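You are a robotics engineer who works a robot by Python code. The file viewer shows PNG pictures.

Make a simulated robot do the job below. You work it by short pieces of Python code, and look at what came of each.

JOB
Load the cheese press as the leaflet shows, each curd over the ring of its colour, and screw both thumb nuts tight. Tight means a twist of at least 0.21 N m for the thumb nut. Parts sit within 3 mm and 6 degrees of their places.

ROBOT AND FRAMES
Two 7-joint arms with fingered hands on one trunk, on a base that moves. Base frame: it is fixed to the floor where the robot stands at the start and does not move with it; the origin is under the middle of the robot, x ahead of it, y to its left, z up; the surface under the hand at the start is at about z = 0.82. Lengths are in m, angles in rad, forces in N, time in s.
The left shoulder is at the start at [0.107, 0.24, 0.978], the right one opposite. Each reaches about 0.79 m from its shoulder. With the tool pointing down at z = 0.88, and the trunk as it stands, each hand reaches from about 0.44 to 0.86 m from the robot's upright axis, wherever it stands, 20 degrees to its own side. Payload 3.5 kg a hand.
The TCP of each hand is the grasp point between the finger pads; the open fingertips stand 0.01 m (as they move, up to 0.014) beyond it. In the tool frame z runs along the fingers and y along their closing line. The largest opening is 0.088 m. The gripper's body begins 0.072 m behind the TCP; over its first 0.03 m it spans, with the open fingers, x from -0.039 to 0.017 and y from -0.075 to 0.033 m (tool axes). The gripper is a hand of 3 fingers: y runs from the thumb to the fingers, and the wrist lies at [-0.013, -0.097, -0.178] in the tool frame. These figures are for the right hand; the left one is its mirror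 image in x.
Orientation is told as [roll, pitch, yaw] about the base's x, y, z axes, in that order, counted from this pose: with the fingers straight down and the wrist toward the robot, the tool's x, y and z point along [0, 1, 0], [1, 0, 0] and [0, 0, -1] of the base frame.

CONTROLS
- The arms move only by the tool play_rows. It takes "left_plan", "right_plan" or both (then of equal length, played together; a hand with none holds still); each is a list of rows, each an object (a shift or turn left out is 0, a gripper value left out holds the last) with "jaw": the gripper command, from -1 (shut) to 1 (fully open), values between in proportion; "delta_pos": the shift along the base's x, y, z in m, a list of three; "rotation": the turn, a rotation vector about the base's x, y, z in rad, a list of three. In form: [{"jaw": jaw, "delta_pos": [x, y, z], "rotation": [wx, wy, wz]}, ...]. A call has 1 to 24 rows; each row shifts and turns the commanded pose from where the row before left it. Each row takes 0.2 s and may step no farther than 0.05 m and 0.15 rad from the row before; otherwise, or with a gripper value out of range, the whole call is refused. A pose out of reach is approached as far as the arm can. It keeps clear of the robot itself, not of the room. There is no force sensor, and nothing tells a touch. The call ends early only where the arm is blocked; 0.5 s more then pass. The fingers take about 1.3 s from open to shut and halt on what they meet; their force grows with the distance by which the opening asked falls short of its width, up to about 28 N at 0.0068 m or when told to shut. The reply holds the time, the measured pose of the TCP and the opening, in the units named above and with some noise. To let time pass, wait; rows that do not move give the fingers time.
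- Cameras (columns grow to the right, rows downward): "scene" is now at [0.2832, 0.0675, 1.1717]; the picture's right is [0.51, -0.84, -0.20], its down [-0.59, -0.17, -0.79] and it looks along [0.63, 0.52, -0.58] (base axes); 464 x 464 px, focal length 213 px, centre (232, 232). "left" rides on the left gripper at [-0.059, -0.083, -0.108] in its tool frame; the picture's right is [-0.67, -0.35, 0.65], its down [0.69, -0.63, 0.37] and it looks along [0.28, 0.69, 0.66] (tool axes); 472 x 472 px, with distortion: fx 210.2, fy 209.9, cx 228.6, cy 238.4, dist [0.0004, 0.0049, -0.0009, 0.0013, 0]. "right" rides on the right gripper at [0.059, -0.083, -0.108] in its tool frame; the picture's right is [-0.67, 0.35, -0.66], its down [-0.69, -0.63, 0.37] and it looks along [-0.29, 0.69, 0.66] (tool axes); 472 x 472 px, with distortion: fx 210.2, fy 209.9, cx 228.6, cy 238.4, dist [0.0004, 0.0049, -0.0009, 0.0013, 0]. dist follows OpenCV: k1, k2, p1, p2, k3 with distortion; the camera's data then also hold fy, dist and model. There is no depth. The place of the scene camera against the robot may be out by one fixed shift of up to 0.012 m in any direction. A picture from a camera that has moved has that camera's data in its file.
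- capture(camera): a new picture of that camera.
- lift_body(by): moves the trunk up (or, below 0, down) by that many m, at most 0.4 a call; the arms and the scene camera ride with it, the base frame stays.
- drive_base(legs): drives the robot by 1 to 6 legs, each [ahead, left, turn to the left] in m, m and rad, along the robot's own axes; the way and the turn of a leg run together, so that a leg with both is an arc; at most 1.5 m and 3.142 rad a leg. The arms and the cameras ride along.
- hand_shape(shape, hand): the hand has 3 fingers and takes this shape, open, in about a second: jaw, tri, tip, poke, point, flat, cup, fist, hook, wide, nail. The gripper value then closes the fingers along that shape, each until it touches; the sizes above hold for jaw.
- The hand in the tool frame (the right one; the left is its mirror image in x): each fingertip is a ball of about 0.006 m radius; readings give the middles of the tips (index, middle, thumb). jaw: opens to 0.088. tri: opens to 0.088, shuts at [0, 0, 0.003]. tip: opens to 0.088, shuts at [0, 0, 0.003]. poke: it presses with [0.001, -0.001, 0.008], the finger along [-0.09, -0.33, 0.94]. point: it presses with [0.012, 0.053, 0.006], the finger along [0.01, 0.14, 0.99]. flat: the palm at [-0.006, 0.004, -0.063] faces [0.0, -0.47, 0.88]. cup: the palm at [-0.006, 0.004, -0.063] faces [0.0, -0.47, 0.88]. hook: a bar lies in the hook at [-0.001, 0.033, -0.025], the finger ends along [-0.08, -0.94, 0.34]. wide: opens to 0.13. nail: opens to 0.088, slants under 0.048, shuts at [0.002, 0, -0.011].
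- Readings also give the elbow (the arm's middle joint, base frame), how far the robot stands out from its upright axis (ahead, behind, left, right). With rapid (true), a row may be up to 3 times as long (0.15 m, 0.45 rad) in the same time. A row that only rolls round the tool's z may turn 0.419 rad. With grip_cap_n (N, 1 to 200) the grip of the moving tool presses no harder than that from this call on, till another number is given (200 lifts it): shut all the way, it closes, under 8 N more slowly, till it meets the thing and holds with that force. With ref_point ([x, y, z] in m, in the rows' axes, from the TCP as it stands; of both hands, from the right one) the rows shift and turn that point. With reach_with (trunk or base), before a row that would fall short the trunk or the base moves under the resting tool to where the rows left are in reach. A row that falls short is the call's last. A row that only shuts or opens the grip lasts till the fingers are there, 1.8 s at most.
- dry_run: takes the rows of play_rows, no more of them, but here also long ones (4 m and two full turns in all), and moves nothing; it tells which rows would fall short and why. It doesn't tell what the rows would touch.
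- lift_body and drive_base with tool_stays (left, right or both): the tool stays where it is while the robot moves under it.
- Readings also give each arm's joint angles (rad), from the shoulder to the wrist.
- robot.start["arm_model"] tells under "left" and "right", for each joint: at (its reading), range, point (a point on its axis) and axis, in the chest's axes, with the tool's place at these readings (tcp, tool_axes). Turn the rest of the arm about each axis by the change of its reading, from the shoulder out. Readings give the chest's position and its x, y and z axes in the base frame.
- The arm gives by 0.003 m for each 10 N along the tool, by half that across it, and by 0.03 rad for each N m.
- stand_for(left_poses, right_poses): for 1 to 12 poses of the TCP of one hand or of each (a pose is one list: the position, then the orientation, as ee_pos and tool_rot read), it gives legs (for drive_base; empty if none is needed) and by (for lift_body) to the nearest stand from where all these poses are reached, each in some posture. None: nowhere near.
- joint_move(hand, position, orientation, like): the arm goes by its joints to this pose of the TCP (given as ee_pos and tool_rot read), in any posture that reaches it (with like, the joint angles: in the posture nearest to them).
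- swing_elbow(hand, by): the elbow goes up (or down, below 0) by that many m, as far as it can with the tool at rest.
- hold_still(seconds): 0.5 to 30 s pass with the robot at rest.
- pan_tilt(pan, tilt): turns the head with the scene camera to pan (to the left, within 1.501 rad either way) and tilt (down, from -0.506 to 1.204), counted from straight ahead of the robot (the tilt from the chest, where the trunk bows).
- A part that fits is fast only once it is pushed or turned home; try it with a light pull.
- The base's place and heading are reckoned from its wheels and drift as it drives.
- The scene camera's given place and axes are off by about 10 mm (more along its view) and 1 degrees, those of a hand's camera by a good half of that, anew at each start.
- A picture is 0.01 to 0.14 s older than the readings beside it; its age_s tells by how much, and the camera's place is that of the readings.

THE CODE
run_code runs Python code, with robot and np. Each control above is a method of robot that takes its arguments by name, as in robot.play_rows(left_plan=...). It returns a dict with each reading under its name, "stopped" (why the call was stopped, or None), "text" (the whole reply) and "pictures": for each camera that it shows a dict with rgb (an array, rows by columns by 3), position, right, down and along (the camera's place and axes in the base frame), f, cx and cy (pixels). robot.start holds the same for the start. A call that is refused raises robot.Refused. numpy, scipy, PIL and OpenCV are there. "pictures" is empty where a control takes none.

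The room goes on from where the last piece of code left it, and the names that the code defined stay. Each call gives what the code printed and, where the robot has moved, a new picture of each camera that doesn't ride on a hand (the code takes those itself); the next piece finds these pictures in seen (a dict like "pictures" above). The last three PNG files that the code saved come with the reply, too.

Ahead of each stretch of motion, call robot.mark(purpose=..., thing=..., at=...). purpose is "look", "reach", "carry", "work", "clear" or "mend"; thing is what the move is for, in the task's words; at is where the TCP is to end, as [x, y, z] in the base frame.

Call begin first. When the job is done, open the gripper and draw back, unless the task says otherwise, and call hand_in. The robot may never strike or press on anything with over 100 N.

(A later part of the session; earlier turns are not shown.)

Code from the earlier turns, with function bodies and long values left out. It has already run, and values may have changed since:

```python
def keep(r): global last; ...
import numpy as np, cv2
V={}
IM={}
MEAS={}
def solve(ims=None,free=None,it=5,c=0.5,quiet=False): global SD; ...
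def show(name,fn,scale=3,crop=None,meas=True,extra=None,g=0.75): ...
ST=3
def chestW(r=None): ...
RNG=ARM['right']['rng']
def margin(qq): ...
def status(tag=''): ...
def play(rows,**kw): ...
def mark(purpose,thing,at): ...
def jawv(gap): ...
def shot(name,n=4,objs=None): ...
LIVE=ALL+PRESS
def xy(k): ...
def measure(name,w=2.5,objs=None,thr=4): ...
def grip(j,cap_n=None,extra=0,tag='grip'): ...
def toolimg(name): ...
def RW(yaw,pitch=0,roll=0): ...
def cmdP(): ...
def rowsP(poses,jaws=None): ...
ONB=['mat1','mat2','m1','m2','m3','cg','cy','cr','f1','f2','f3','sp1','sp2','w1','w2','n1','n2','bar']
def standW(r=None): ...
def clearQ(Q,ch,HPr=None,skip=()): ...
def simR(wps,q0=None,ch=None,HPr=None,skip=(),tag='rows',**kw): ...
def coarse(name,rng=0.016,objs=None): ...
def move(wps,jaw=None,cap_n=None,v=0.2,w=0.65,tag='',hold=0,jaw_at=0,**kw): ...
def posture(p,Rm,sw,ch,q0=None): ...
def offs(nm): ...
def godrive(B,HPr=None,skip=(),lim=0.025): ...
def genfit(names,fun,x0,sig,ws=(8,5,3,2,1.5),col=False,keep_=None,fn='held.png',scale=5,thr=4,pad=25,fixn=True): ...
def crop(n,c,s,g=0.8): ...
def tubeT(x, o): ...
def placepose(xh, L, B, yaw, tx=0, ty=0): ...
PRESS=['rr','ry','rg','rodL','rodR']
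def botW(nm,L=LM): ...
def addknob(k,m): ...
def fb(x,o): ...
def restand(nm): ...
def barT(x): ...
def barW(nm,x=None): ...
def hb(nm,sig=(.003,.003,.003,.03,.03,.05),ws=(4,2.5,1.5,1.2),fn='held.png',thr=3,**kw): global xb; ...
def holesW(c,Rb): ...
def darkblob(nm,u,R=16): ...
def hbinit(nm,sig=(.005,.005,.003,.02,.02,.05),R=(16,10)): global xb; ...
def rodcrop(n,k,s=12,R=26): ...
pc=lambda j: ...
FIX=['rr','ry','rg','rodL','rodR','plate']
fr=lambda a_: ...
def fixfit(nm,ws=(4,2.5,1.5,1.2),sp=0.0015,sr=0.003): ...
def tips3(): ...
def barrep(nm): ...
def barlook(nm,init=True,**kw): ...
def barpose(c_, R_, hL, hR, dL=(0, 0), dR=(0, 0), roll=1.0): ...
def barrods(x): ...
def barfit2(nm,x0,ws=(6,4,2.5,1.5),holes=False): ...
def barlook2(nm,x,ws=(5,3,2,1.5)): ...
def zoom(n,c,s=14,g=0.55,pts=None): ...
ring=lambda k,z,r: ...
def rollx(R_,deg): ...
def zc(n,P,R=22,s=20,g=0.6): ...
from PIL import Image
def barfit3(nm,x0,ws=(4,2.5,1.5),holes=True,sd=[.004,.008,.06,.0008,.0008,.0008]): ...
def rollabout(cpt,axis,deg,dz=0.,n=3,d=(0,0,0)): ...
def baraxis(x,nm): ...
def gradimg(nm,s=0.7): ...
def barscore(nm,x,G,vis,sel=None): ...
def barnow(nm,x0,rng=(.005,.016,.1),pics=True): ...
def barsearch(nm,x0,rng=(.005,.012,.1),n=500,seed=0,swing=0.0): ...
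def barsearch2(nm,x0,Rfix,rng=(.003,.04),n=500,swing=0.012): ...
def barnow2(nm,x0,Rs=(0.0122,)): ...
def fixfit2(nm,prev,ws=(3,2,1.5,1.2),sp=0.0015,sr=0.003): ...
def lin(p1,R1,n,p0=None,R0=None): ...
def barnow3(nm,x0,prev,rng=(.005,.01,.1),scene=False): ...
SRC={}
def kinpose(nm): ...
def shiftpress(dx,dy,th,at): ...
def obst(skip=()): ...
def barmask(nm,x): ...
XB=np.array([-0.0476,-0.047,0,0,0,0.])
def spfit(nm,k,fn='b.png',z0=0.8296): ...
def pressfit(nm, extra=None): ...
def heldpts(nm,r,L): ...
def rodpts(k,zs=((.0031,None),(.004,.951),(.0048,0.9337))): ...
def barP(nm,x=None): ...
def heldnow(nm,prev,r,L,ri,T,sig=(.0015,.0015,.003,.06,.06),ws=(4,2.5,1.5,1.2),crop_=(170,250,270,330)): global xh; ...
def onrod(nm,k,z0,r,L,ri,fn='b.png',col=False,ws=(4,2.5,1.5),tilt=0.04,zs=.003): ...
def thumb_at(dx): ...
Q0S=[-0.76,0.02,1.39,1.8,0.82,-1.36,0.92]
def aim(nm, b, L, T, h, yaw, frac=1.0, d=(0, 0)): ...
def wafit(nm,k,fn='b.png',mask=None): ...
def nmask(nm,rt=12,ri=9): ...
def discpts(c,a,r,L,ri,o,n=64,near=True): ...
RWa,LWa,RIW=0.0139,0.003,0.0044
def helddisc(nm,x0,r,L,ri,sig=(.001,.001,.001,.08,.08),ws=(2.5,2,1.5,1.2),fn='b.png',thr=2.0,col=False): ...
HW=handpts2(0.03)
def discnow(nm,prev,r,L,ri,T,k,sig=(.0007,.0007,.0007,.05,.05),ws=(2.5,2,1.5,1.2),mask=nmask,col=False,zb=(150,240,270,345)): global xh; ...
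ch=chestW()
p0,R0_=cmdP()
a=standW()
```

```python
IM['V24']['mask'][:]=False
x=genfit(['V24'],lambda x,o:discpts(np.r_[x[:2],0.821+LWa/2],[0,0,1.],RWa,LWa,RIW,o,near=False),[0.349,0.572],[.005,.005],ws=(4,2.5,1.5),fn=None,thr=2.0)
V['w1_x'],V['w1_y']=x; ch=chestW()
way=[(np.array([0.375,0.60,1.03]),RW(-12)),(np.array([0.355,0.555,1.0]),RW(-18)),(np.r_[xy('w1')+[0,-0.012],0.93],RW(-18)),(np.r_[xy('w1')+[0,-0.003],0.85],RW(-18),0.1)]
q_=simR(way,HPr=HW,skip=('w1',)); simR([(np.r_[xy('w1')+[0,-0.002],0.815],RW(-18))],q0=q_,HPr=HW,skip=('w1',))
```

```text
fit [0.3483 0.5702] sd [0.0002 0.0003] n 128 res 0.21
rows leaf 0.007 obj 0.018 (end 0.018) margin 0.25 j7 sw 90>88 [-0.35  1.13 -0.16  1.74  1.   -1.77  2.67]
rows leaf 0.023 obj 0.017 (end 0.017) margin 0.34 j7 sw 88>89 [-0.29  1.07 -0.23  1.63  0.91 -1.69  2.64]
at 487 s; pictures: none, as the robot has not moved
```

```python
def simshow(wps,q0=None,HPr=None,skip=()):
    q=q0
    for w_ in wps: q=simR([w_],q0=q,HPr=HPr,skip=skip,tag=str(np.round(w_[0],3)))
    return q
way=[(np.array([0.385,0.60,1.03]),RW(-10,3)),(np.array([0.388,0.545,1.0]),RW(-14,3)),(np.array([0.378,0.535,0.90]),RW(-14,3)),(np.array([0.356,0.553,0.85]),RW(-14,1)),(np.r_[xy('w1')+[0,-0.002],0.835],RW(-14),0.08)]
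q_=simshow(way,HPr=HW,skip=('w1',)); simR([(np.r_[xy('w1')+[0,-0.002],0.815],RW(-14))],q0=q_,HPr=HW,skip=('w1',))
```

```text
[0.385 0.6   1.03 ] leaf 0.097 obj 0.047 (end 0.047) margin 0.48 j1 sw 91>82 [-0.67  1.49  0.41  1.88  1.48 -1.81  2.44]
[0.388 0.545 1.   ] leaf 0.091 obj 0.044 (end 0.059) margin 0.34 j1 sw 82>83 [-0.81  1.34  0.49  1.94  1.37 -1.79  2.44]
[0.378 0.535 0.9  ] leaf 0.046 obj 0.040 (end 0.040) margin 0.36 j1 sw 83>83 [-0.62  1.22  0.13  1.83  1.08 -1.62  2.45]
[0.356 0.553 0.85 ] leaf 0.030 obj 0.027 (end 0.027) margin 0.47 j7 sw 84>88 [-0.44  1.11 -0.06  1.76  0.93 -1.67  2.53]
[0.348 0.568 0.835] leaf 0.026 obj 0.016 (end 0.016) margin 0.45 j7 sw 90>92 [-0.35  1.06 -0.13  1.71  0.89 -1.7   2.55]
rows leaf 0.029 obj 0.016 (end 0.016) margin 0.46 j7 sw 92>92 [-0.32  1.03 -0.17  1.65  0.84 -1.65  2.54]
at 487 s; pictures: none, as the robot has not moved
```

```python
move(way[:4],v=0.18,tag='low')
def wafit(nm,k,z0,fn='b.png'):
    nmask(nm)
    x=genfit([nm],lambda x,o:discpts(np.r_[x[:2],x[2]+LWa/2],[0,0,1.],RWa,LWa,RIW,o,near=False),[*xy(k),z0],[.004,.004,.0005],ws=(6,4,2.5,1.5),fn=fn,thr=2.0)
    pt,Rt=toolimg(nm); c=(np.r_[x[:2],x[2]+LWa/2]-pt)@Rt; print('centre in tool mm',(c*1000).round(1)); V[k+'_x'],V[k+'_y']=x[:2]; return c
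shot('V25',objs=ONB); c=wafit('V25','w1',0.821)
Image.fromarray(crop('V25',(0,0,472,472),2)).save('a.png')
```

```text
low t 489.8 tcp [0.3571 0.5575 0.8492] yaw -13.8 err mm [ 1.1  4.5 -0.8] mrad [-4. -2. -4.] gap 0.0402 q [-0.44  1.1  -0.06  1.75  0.92 -1.66  2.51] sw 88 clr 0.031 
fit [0.3471 0.5683 0.8208] sd [0.0002 0.0003 0.0005] n 125 res 0.22
centre in tool mm [  9.9 -12.6  25.5]
at 490 s; pictures: scene, b.png, a.png
```

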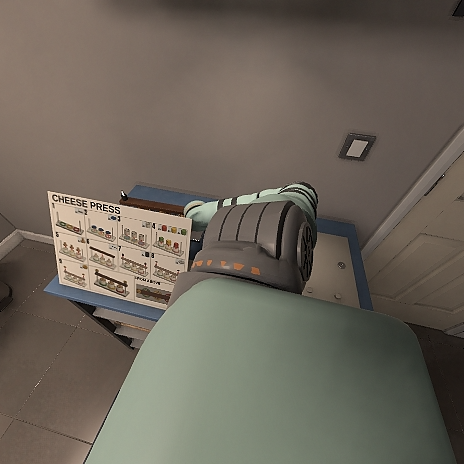

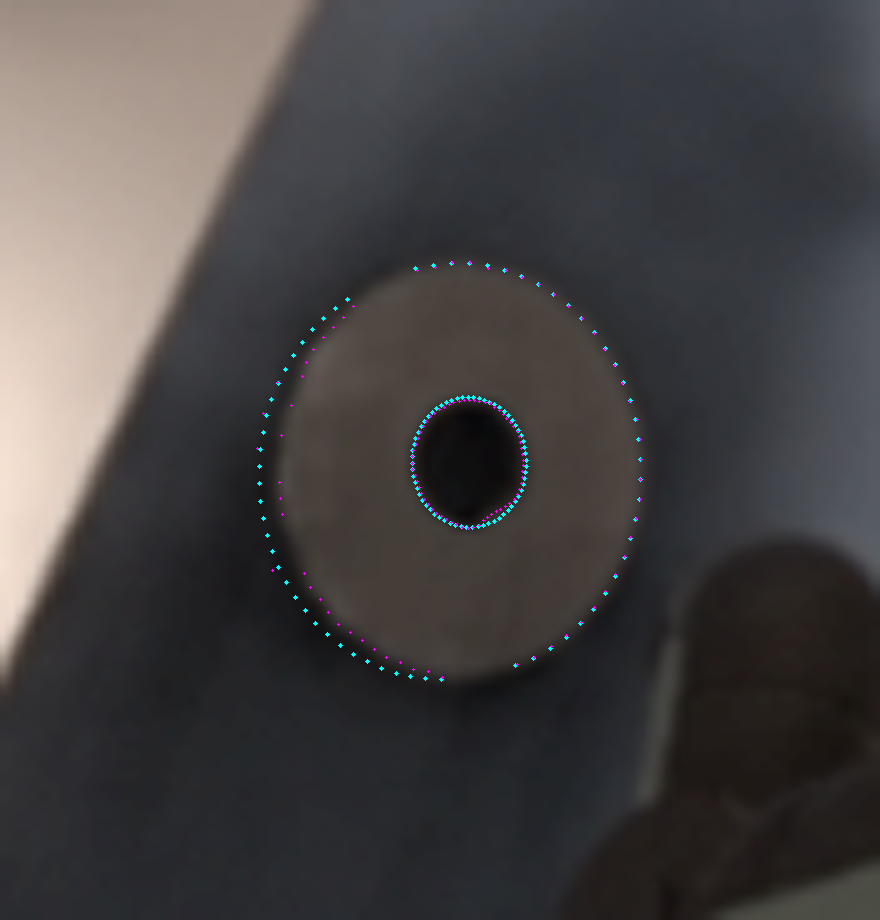

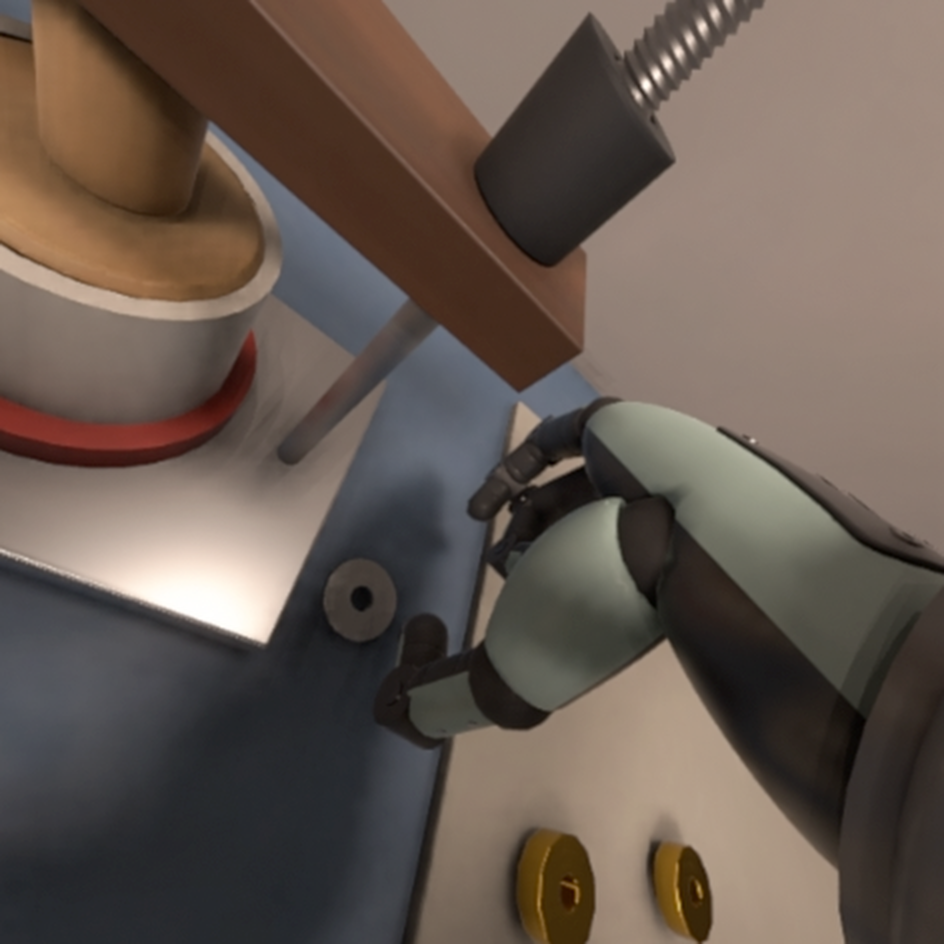

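```python
pt,Rt=toolimg('V25'); cW=pt+Rt@c; Rg=RW(-14); o_=offs('V25')[0]; print(o_)
pg=cW-Rg@np.array([0.0014,-0.0006,0.002])-o_*[0.5,0.3,0.5]
p0,R0_=cmdP()
play(rowsP([(p0+(pg-p0)*f,Rg) for f in ([.3,.3,.1],[.75,.75,.3],[1,1,.55],[1,1,.8],[1,1,1])])); status('above')
shot('V26',objs=ONB); c=wafit('V26','w1',0.821); print(last['right_fingertips'],offs('V26')[0])
```

```text
[ 0.0014  0.0027 -0.0023]
above t 491.2 tcp [0.3457 0.5708 0.8245] yaw -13.8 err mm [-0.9  4.8 -1. ] mrad [-3. -1. -4.] gap 0.0402 q [-0.35  1.03 -0.13  1.69  0.85 -1.68  2.53] sw 92 clr 0.029 
fit [0.3458 0.5689 0.8207] sd [0.0003 0.0003 0.0004] n 111 res 0.23
centre in tool mm [-0.9  0.5  1.9]
[[0.0, 0.0258, -0.0106], [-0.0076, -0.0032, -0.0407], [-0.0004, -0.0276, -0.0104]] [-0.0011  0.0039 -0.0014]
at 491 s; pictures: scene, b.png
```

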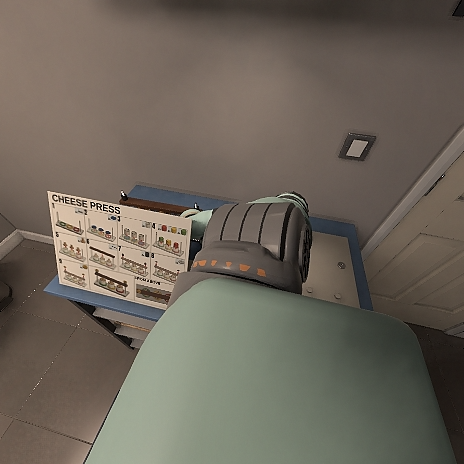

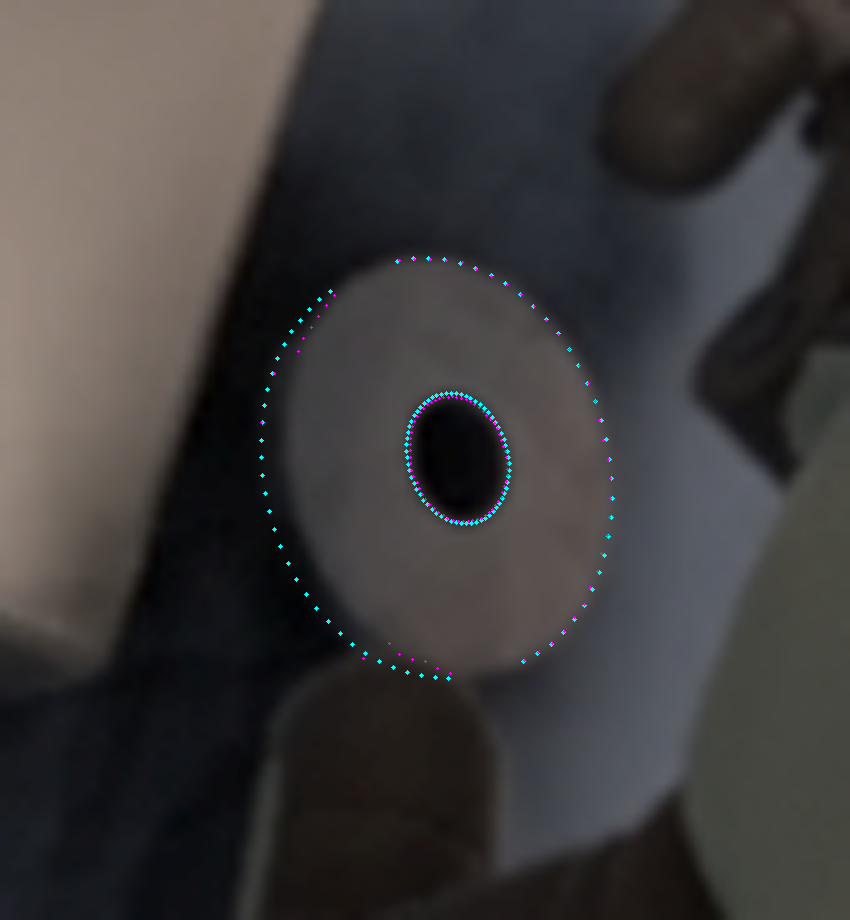

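```python
p0,R0_=cmdP(); d=R0_@np.array([c[0]-0.0010,c[1]+0.0010,0])
play(rowsP([(p0+d+[0,0,-h*1e-3],R0_) for h in (2,5.5,8.5,10.3)])); status('down'); print(last['right_fingertips'])
grip(-1,14,extra=2)
shot('V27',objs=ONB); nmask('V27')
xh=helddisc('V27',np.array([0.001,-0.001,-0.007,0,0]),RWa,LWa,RIW,sig=(.002,.002,.002,.08,.08),ws=(4,2.5,1.5,1.2))
```

```text
down t 492.1 tcp [0.3474 0.5663 0.815 ] yaw -13.8 err mm [-0.2  2.5 -0.2] mrad [-3. -1. -4.] gap 0.0402 q [-0.35  1.02 -0.14  1.66  0.83 -1.65  2.52] sw 92 clr 0.033 
[[0.0, 0.0258, -0.0106], [-0.0076, -0.0032, -0.0407], [-0.0004, -0.0276, -0.0104]]
grip t 494.2 tcp [0.3463 0.5662 0.8173] yaw -13.8 err mm [-1.3  2.4  2.1] mrad [-1. -1. -4.] gap 0.0193 q [-0.35  1.02 -0.14  1.67  0.83 -1.65  2.52] sw 92 clr 0.033 
   tips [[0.002, 0.0141, -0.0097], [-0.0074, -0.0028, -0.0456], [0.002, -0.0196, -0.011]]
fit [ 0.0029 -0.0012 -0.0054 -0.0018 -0.0068] sd [0.0005 0.0007 0.001  0.0248 0.0234] n 119 res 0.16
  tool mm [ 2.9 -1.2 -5.4] tilt [-0.1 -0.4]
at 494 s; pictures: scene, b.png
```

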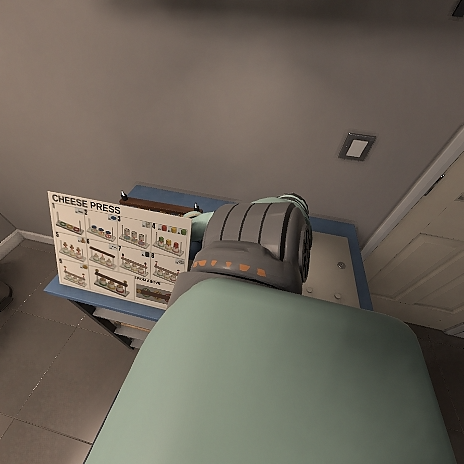

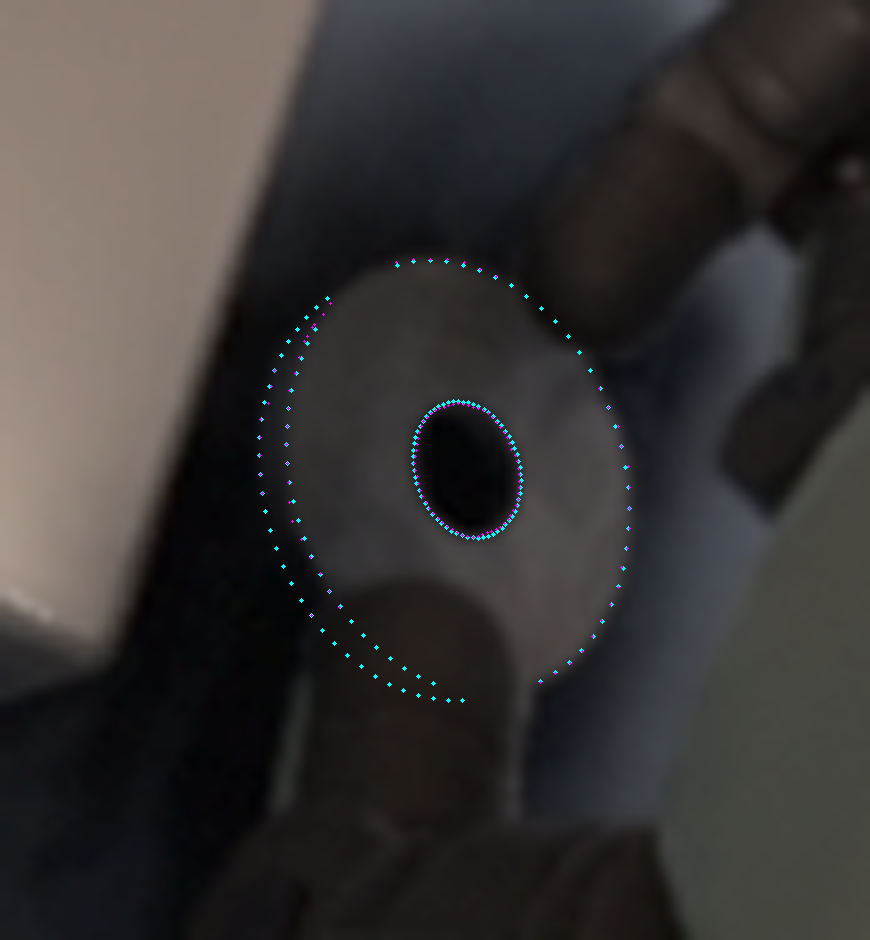

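```python
p0,R0_=cmdP()
play(rowsP([(p0+[0,0,h*1e-3],R0_) for h in (2,5,8,11)])); status('lifted'); print(last['right_fingertips'])
shot('V28',objs=ONB); nmask('V28'); x1=helddisc('V28',xh,RWa,LWa,RIW,sig=(.002,.002,.002,.12,.12),ws=(4,2.5,1.5,1.2),fn='a.png')
if last['right_finger_gap']>0.01:
    keep(robot.hold_still(seconds=2.5)); status('held'); print(last['right_fingertips'])
    shot('V29',objs=ONB); nmask('V29'); x2=helddisc('V29',x1,RWa,LWa,RIW,sig=(.002,.002,.002,.12,.12),ws=(4,2.5,1.5,1.2))
```

```text
lifted t 495.9 tcp [0.3471 0.5667 0.8257] yaw -13.8 err mm [-0.5  2.8 -0.5] mrad [-3. -1. -4.] gap 0.0192 q [-0.36  1.03 -0.12  1.7   0.85 -1.67  2.53] sw 92 clr 0.030 
[[0.002, 0.0141, -0.0097], [-0.007, -0.0019, -0.049], [0.002, -0.0196, -0.011]]
fit [ 0.0029 -0.0015 -0.0052 -0.0052 -0.0717] sd [0.0005 0.0007 0.0009 0.0289 0.0269] n 107 res 0.14
  tool mm [ 2.9 -1.5 -5.2] tilt [-0.3 -4.1]
held t 498.4 tcp [0.3473 0.5668 0.8253] yaw -13.8 err mm [-0.4  3.  -0.9] mrad [-3. -1. -4.] gap 0.0192 q [-0.36  1.03 -0.12  1.69  0.85 -1.67  2.53] sw 92 clr 0.030 
[[0.002, 0.0141, -0.0097], [-0.007, -0.0019, -0.049], [0.002, -0.0196, -0.011]]
fit [ 0.0028 -0.0015 -0.0052 -0.0021 -0.0726] sd [0.0005 0.0007 0.0009 0.0293 0.0278] n 108 res 0.15
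  tool mm [ 2.8 -1.5 -5.2] tilt [-0.1 -4.2]
at 498 s; pictures: scene, a.png, b.png
```

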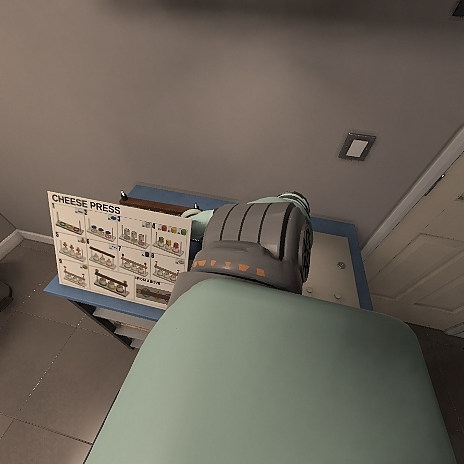

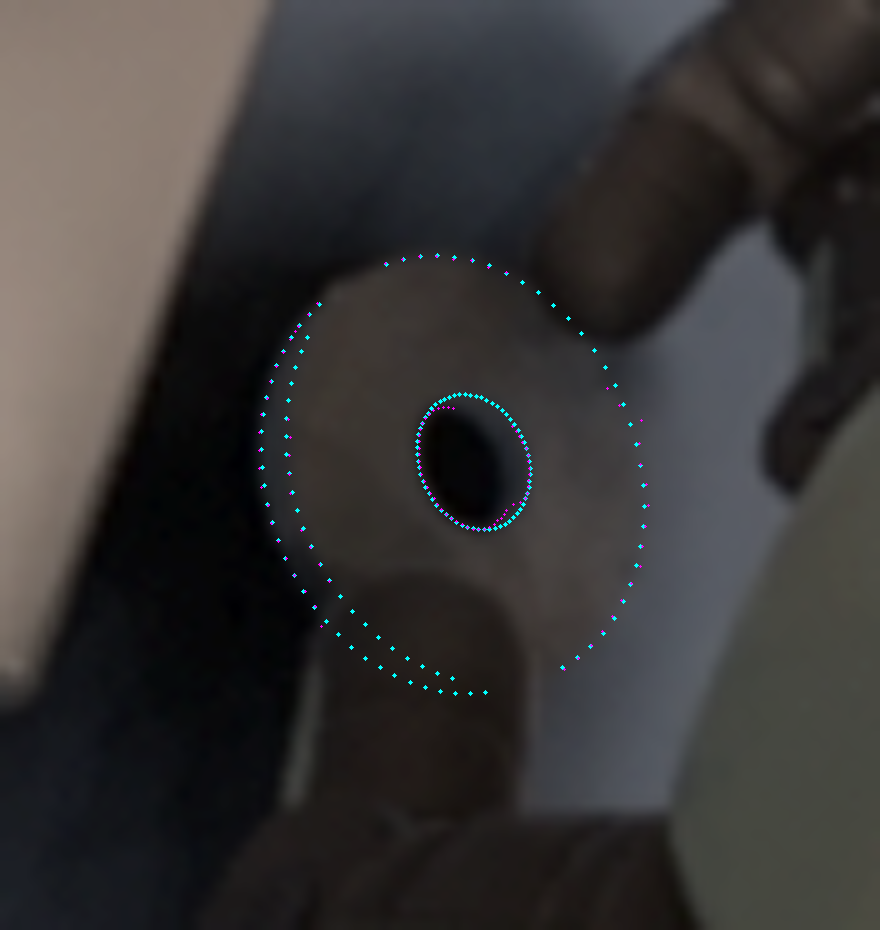

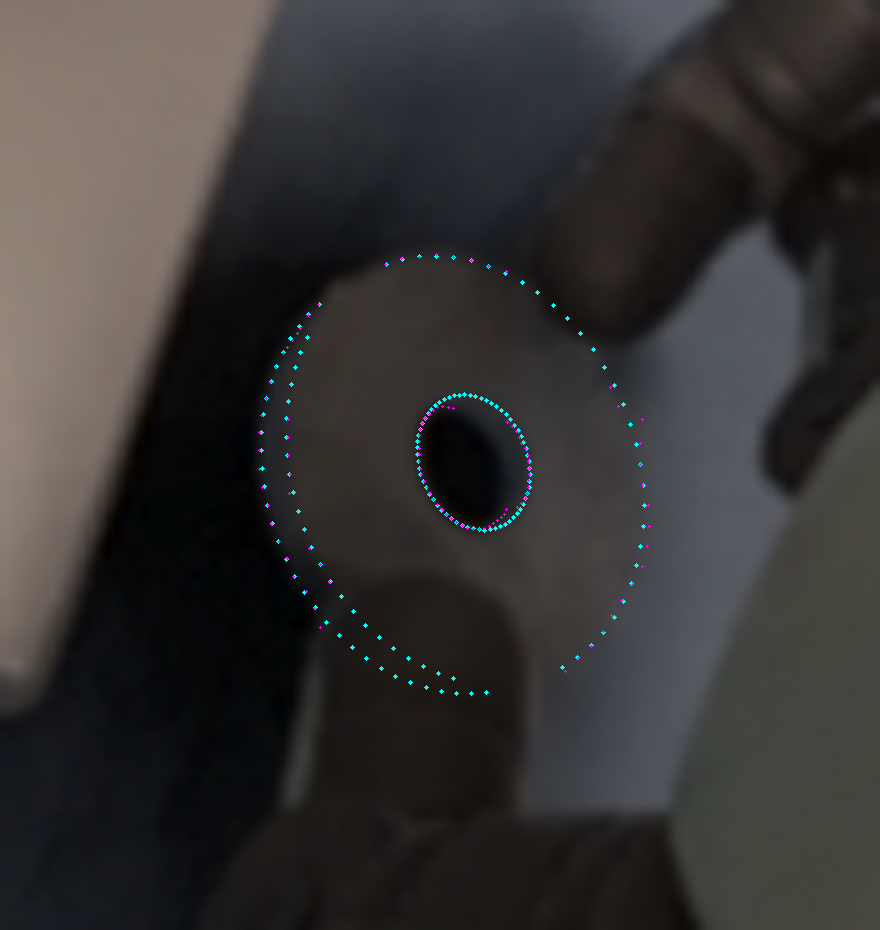

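```python
xh=x2.copy(); ONB.remove('w1'); LIVE.remove('w1')
T=np.r_[xy('rodR'),V['tip_z']]; mark('carry','washer',T+[0,0,-0.02])
xx=xh.copy(); xx[3:]*=0.8
_,Rp=placepose(xx,LWa,T,-3); pp=T+[0,0,0.012]-Rp@(xh[:3]-tubeT(xh,0)*LWa/2)-[0,0.0025,0]
way=[(np.array([0.354,0.555,0.848]),RW(-14,1),0.06),(np.array([0.376,0.538,0.90]),RW(-12,3)),(np.array([0.384,0.548,0.985]),RW(-8,2)),(pp+[0.002,-0.025,0.03],Rp)]
simshow(way+[(pp+[0,0,0.026],Rp),(pp,Rp),(pp-[0,0,0.032],Rp)],HPr=HW,skip=('rodR',))
move(way,v=0.11,tag='up')
assert last['right_finger_gap']>0.015
move([(pp+[0,0,0.026],Rp,0.05),(pp,Rp,0.04)],tag='hover')
b=discnow('V30',None,RWa,LWa,None,T,'rodR')
```

```text
[0.354 0.555 0.848] leaf 0.028 obj 0.021 (end 0.026) margin 0.47 j7 sw 91>89 [-0.44  1.09 -0.05  1.76  0.92 -1.68  2.52]
[0.376 0.538 0.9  ] leaf 0.029 obj 0.029 (end 0.048) margin 0.50 j7 sw 88>83 [-0.63  1.21  0.14  1.84  1.06 -1.6   2.42]
[0.384 0.548 0.985] leaf 0.045 obj 0.046 (end 0.062) margin 0.32 j1 sw 82>81 [-0.83  1.32  0.45  1.96  1.25 -1.68  2.36]
[0.381 0.586 1.013] leaf 0.078 obj 0.062 (end 0.071) margin 0.34 j1 sw 82>83 [-0.79  1.36  0.48  1.99  1.24 -1.67  2.33]
[0.379 0.611 1.009] leaf 0.074 obj 0.065 (end 0.065) margin 0.42 j1 sw 82>81 [-0.67  1.44  0.36  1.94  1.27 -1.67  2.38]
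[0.379 0.611 0.983] leaf 0.064 obj 0.039 (end 0.039) margin 0.51 j1 sw 81>80 [-0.61  1.42  0.24  1.91  1.19 -1.62  2.39]
[0.379 0.611 0.951] leaf 0.046 obj 0.008 (end 0.008) margin 0.59 j1 sw 80>81 [-0.52  1.38  0.1   1.86  1.11 -1.57  2.39]
up t 501.3 tcp [0.3797 0.5892 1.0125] yaw -3.1 err mm [-1.2  3.4 -0.8] mrad [ 0. -5.  2.] gap 0.0192 q [-0.77  1.36  0.48  1.98  1.25 -1.69  2.33] sw 84 clr 0.078 
hover t 503.2 tcp [0.3773 0.6143 0.9833] yaw -3.1 err mm [-1.7  3.5 -0. ] mrad [ 0. -5.  2.] gap 0.0192 q [-0.58  1.4   0.23  1.9   1.19 -1.63  2.38] sw 82 clr 0.066 
{'V30': (106, 0.36)}
fit [ 0.0028 -0.0017 -0.0048 -0.0352 -0.1525] sd [0.0002 0.0004 0.0005 0.0226 0.0229] n 53 res 0.18
  tool mm [ 2.8 -1.7 -4.8] tilt [-2.  -8.7]
bottom - tip [ 1.1  1.8 11.3] [-0.028  0.101  0.994] offs [ 1.3  4.4 -0.3] tips [[0.002, 0.0141, -0.0097], [-0.007, -0.0019, -0.049], [0.002, -0.0184, -0.0113]]
at 503 s; pictures: scene, b.png, a.png
```

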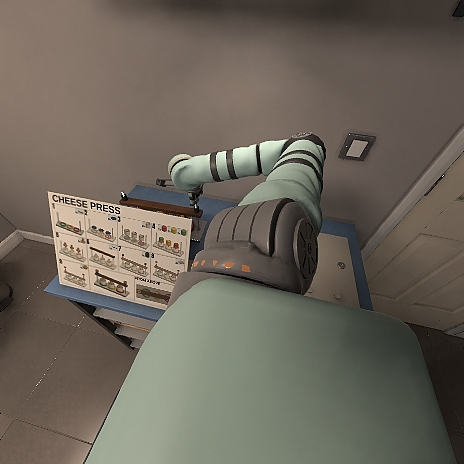

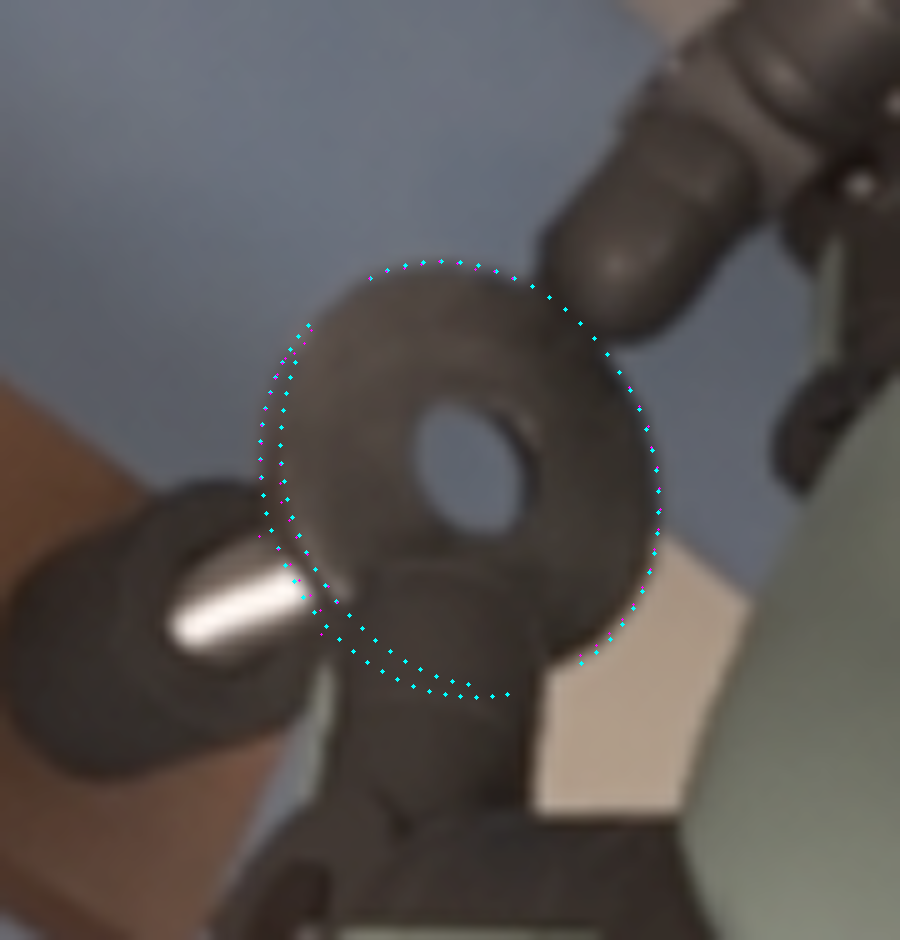

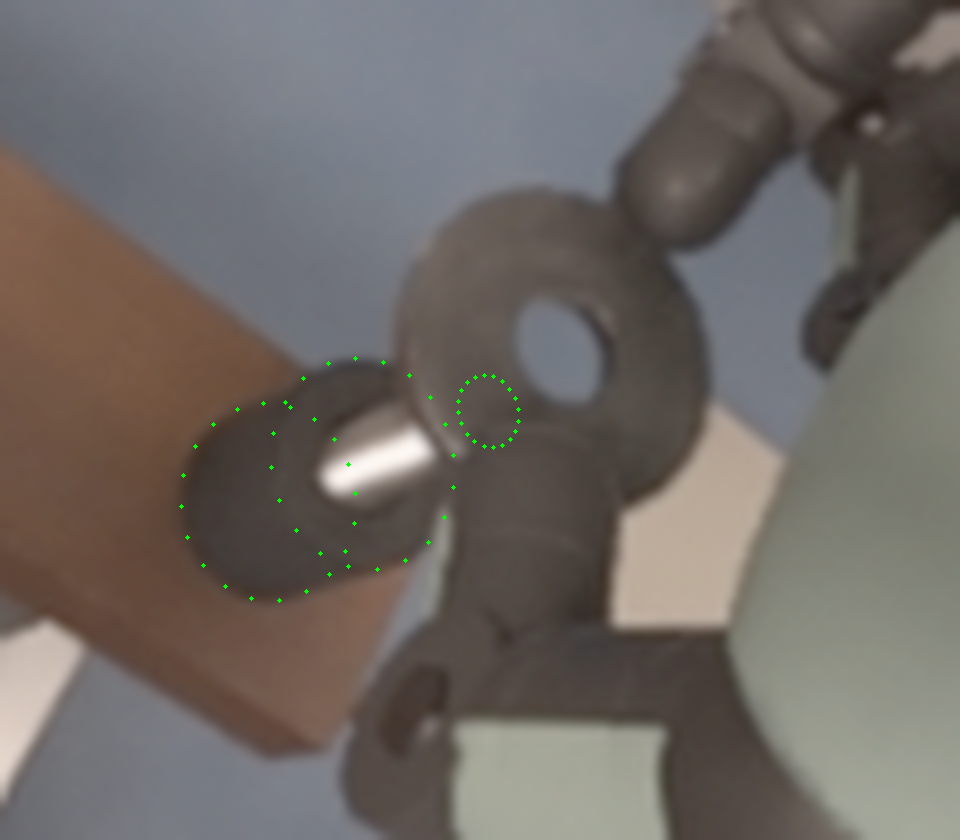

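```python
nmask('V30',13,10)
for ri in (None,0.0046):
    xq=helddisc('V30',xh,RWa,LWa,ri,sig=(.001,.001,.001,.15,.15),ws=(2,1.5,1.2),fn='a.png' if ri else None)
xh=xq; b,a=botW('V30',LWa); print(((b-T)*1000).round(1),a.round(3))
```

```text
fit [ 0.0027 -0.0011 -0.0043 -0.0074 -0.2386] sd [0.0003 0.0004 0.0006 0.022  0.0322] n 51 res 0.17
  tool mm [ 2.7 -1.1 -4.3] tilt [ -0.4 -13.7]
fit [ 0.0027 -0.0013 -0.0045 -0.0094 -0.1872] sd [0.0003 0.0005 0.0007 0.0304 0.0305] n 106 res 0.19
  tool mm [ 2.7 -1.3 -4.5] tilt [ -0.5 -10.7]
[ 1.4  1.6 11. ] [-0.001  0.134  0.991]
at 503 s; pictures: a.png
```

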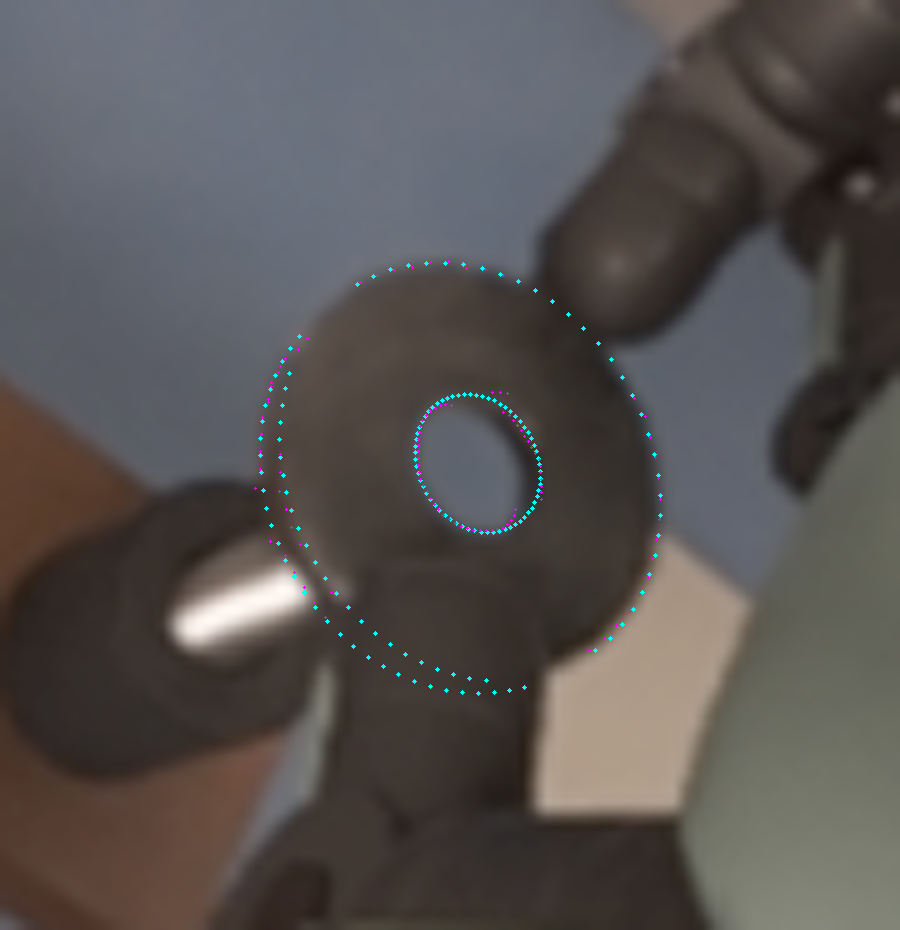

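```python
xh=np.array([0.0028,-0.0015,-0.0048,-0.01,-0.2]); b,a=botW('V30',LWa)
p1,R1=aim('V30',b,LWa,T,0.005,-3,0.95)
p0,R0_=cmdP(); ps=lin(p1+[0,0,0.005],R1,3)+[(p1+[0,0,0.002],R1),(p1,R1)]
play(rowsP(ps)); status('hover')
b=discnow('V31','V30',RWa,LWa,0.0046,T,'rodR',sig=(.0005,.0005,.0005,.1,.1))
```

```text
hover t 504.7 tcp [0.3761 0.6122 0.9758] yaw -3.1 err mm [-1.6  2.6 -0.9] mrad [-3. -3.  2.] gap 0.0189 q [-0.66  1.3   0.3   1.94  1.04 -1.51  2.37] sw 85 clr 0.057 
{'V31': (102, 0.3)}
fit [ 0.002  -0.0017 -0.0048  0.0043 -0.2137] sd [0.0002 0.0003 0.0004 0.031  0.0271] n 101 res 0.22
  tool mm [ 2.  -1.7 -4.8] tilt [  0.2 -12.2]
bottom - tip [-0.5 -1.5  5.3] [0.011 0.026 1.   ] offs [1.1 3.7 0.1] tips [[0.002, 0.0141, -0.0097], [-0.007, -0.0019, -0.049], [0.0006, -0.0177, -0.0118]]
at 505 s; pictures: scene, b.png, a.png
```

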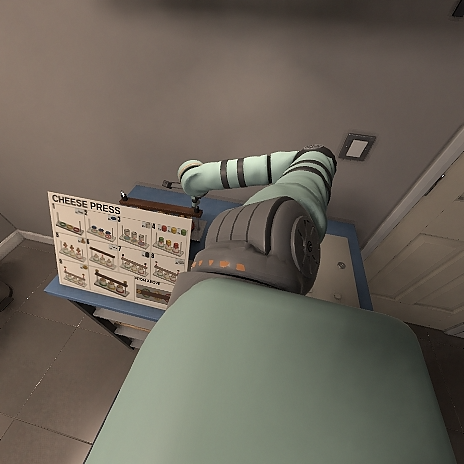

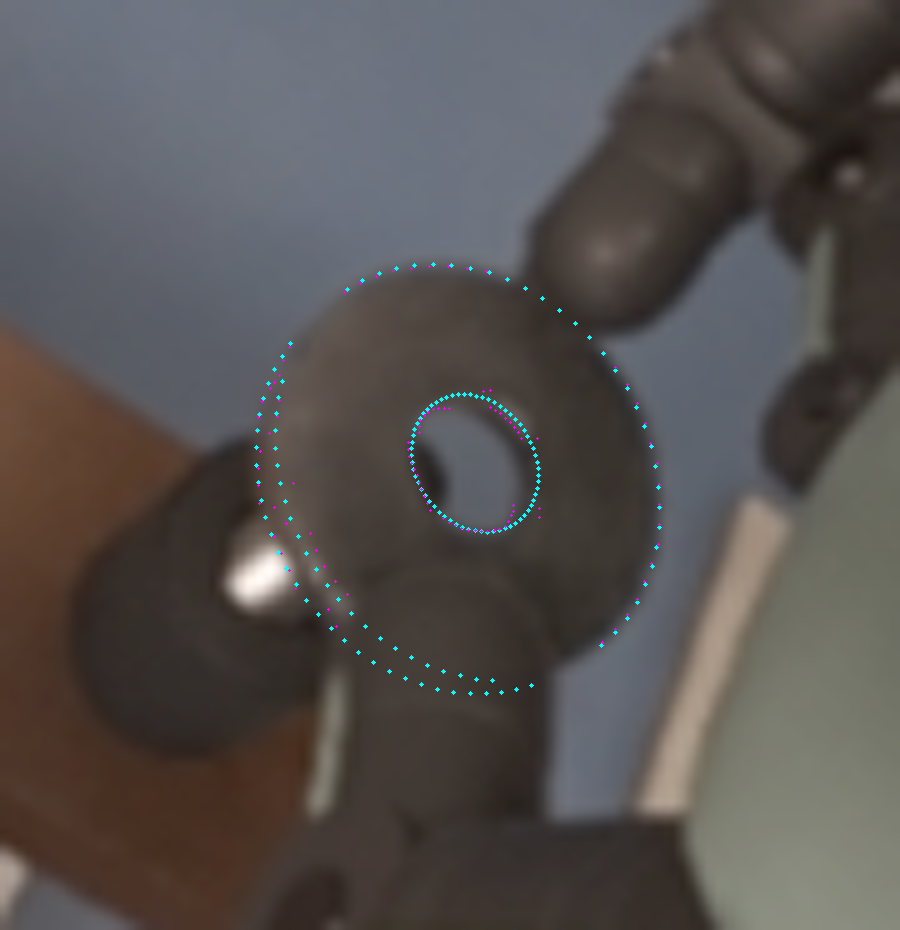

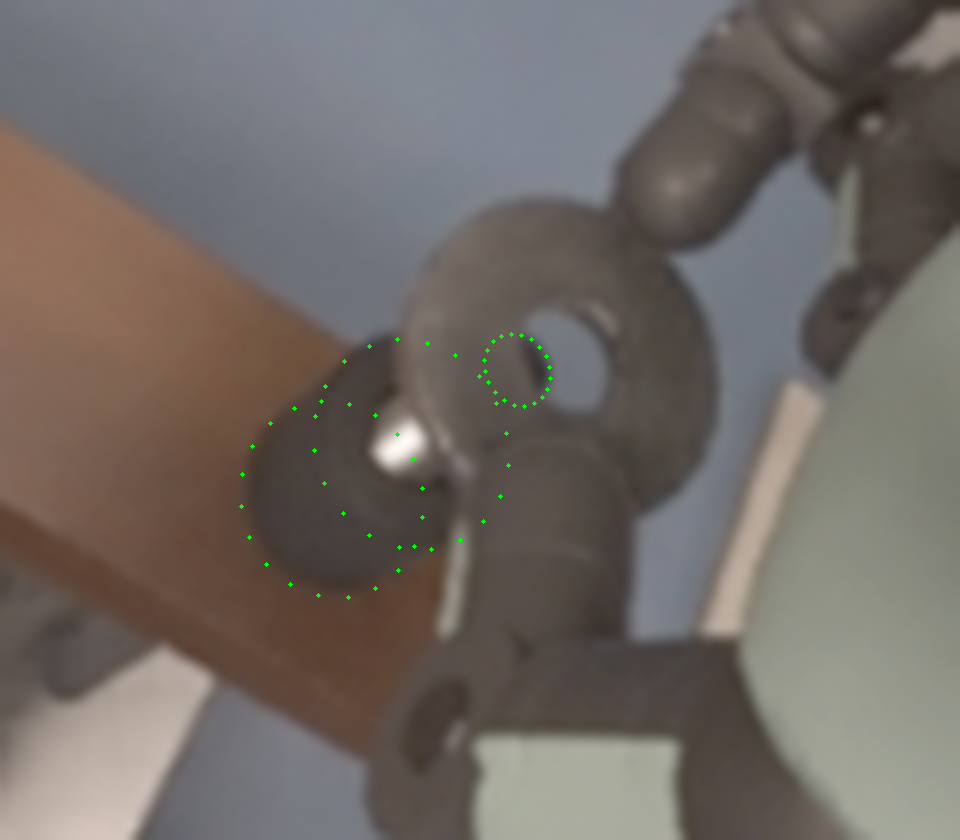

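```python
p0,R0_=cmdP(); d=np.array([0.0004,0.0015,0])
play(rowsP([(p0+d+[0,0,-0.001],R0_),(p0+d+[0,0,-0.0025],R0_)])); status('hover')
b=discnow('V32','V31',RWa,LWa,None,T,'rodR',sig=(.0005,.0004,.0004,.06,.06))
Image.fromarray(zoom('V32',(195,265,245,315),20,0.55)).save('c.png')
```

```text
hover t 505.6 tcp [0.3769 0.6143 0.974 ] yaw -3.1 err mm [-1.1  3.3 -0.2] mrad [-3. -3.  2.] gap 0.019 q [-0.65  1.3   0.29  1.93  1.03 -1.5   2.37] sw 85 clr 0.056 
{'V32': (108, 0.46)}
fit [ 0.0021 -0.0017 -0.0047 -0.0193 -0.2281] sd [0.0002 0.0002 0.0003 0.0234 0.0251] n 54 res 0.19
  tool mm [ 2.1 -1.7 -4.7] tilt [ -1.1 -13.1]
bottom - tip [ 0.2 -0.   1.7] [-0.01   0.039  0.999] offs [ 1.4  3.6 -0.8] tips [[0.002, 0.0141, -0.0097], [-0.007, -0.0019, -0.049], [0.0006, -0.0177, -0.0118]]
at 506 s; pictures: scene, b.png, a.png, c.png
```

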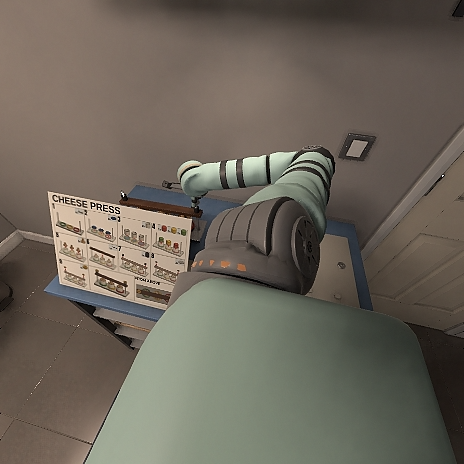

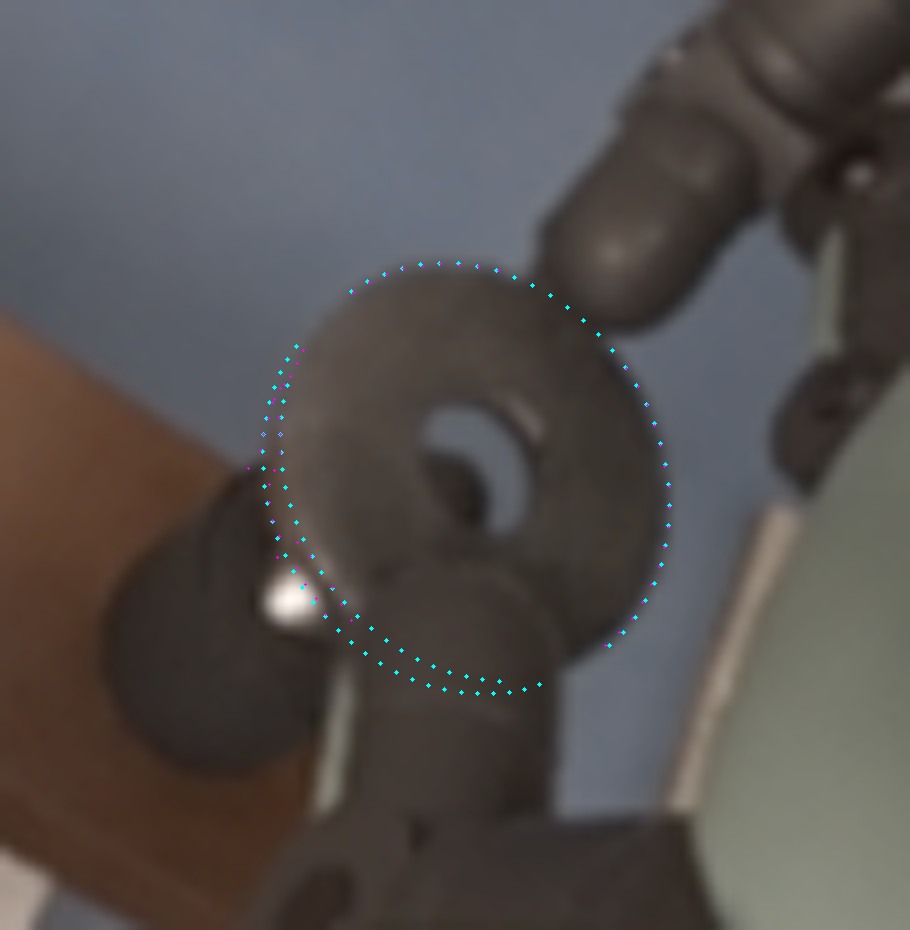

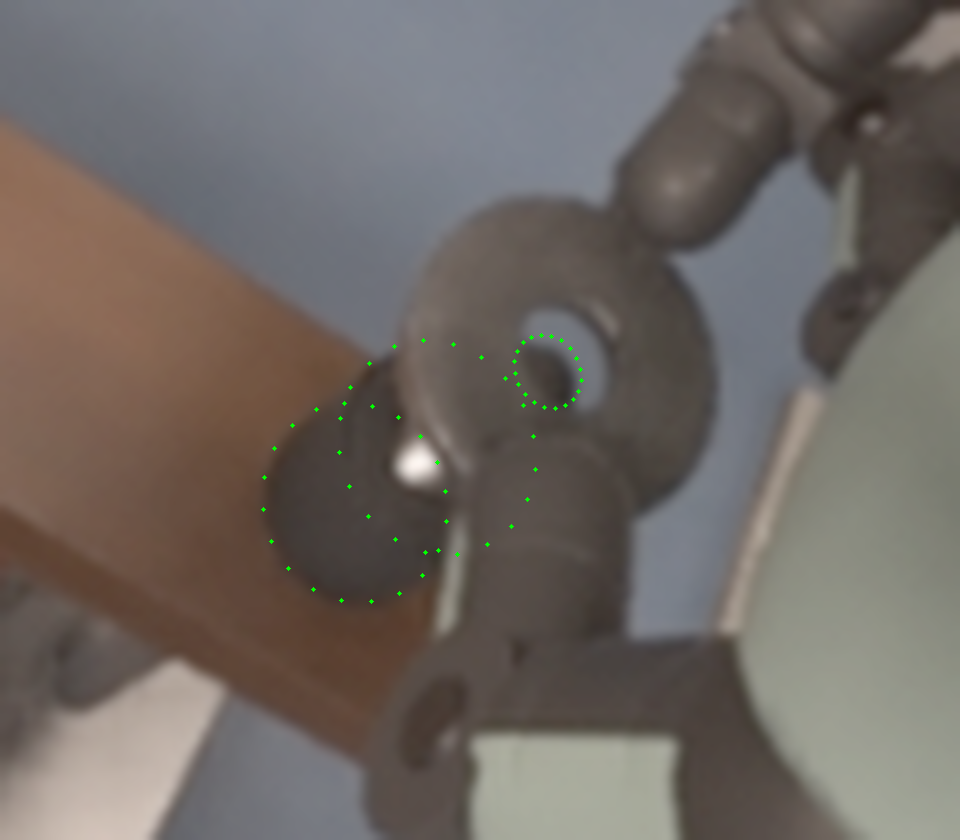

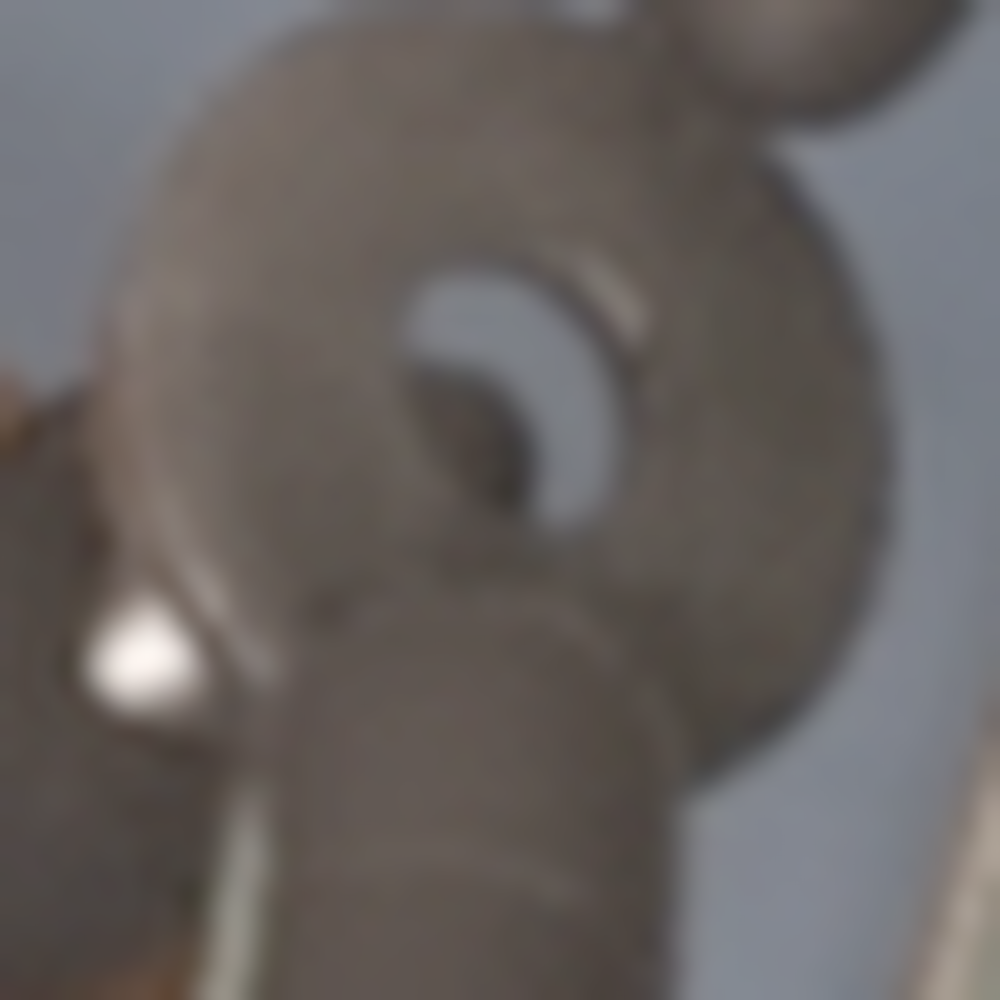

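```python
p0,R0_=cmdP(); d=np.array([-0.0006,0.0,0])
play(rowsP([(p0+d+[0,0,-h*1e-3],R0_) for h in (1,2.2,3.5,5,6.5)])); status('on')
b=discnow('V33','V32',RWa,LWa,None,T,'rodR',sig=(.001,.001,.002,.15,.15),ws=(3,2,1.5,1.2))
```

```text
on t 507.0 tcp [0.3767 0.6152 0.9672] yaw -3.1 err mm [-0.8  4.2 -0.5] mrad [-3. -3.  2.] gap 0.0189 q [-0.63  1.29  0.26  1.92  1.02 -1.5   2.37] sw 85 clr 0.053 
{'V33': (119, 0.4)}
fit [ 0.0021 -0.0014 -0.0039 -0.0694 -0.1922] sd [0.0003 0.0005 0.0007 0.0307 0.0304] n 50 res 0.16
  tool mm [ 2.1 -1.4 -3.9] tilt [ -4. -11.]
bottom - tip [-0.2  0.5 -5.3] [-0.062  0.008  0.998] offs [ 1.2  3.9 -0.6] tips [[0.002, 0.0141, -0.0097], [-0.007, -0.0019, -0.049], [0.0013, -0.0185, -0.0108]]
at 507 s; pictures: scene, b.png, a.png
```

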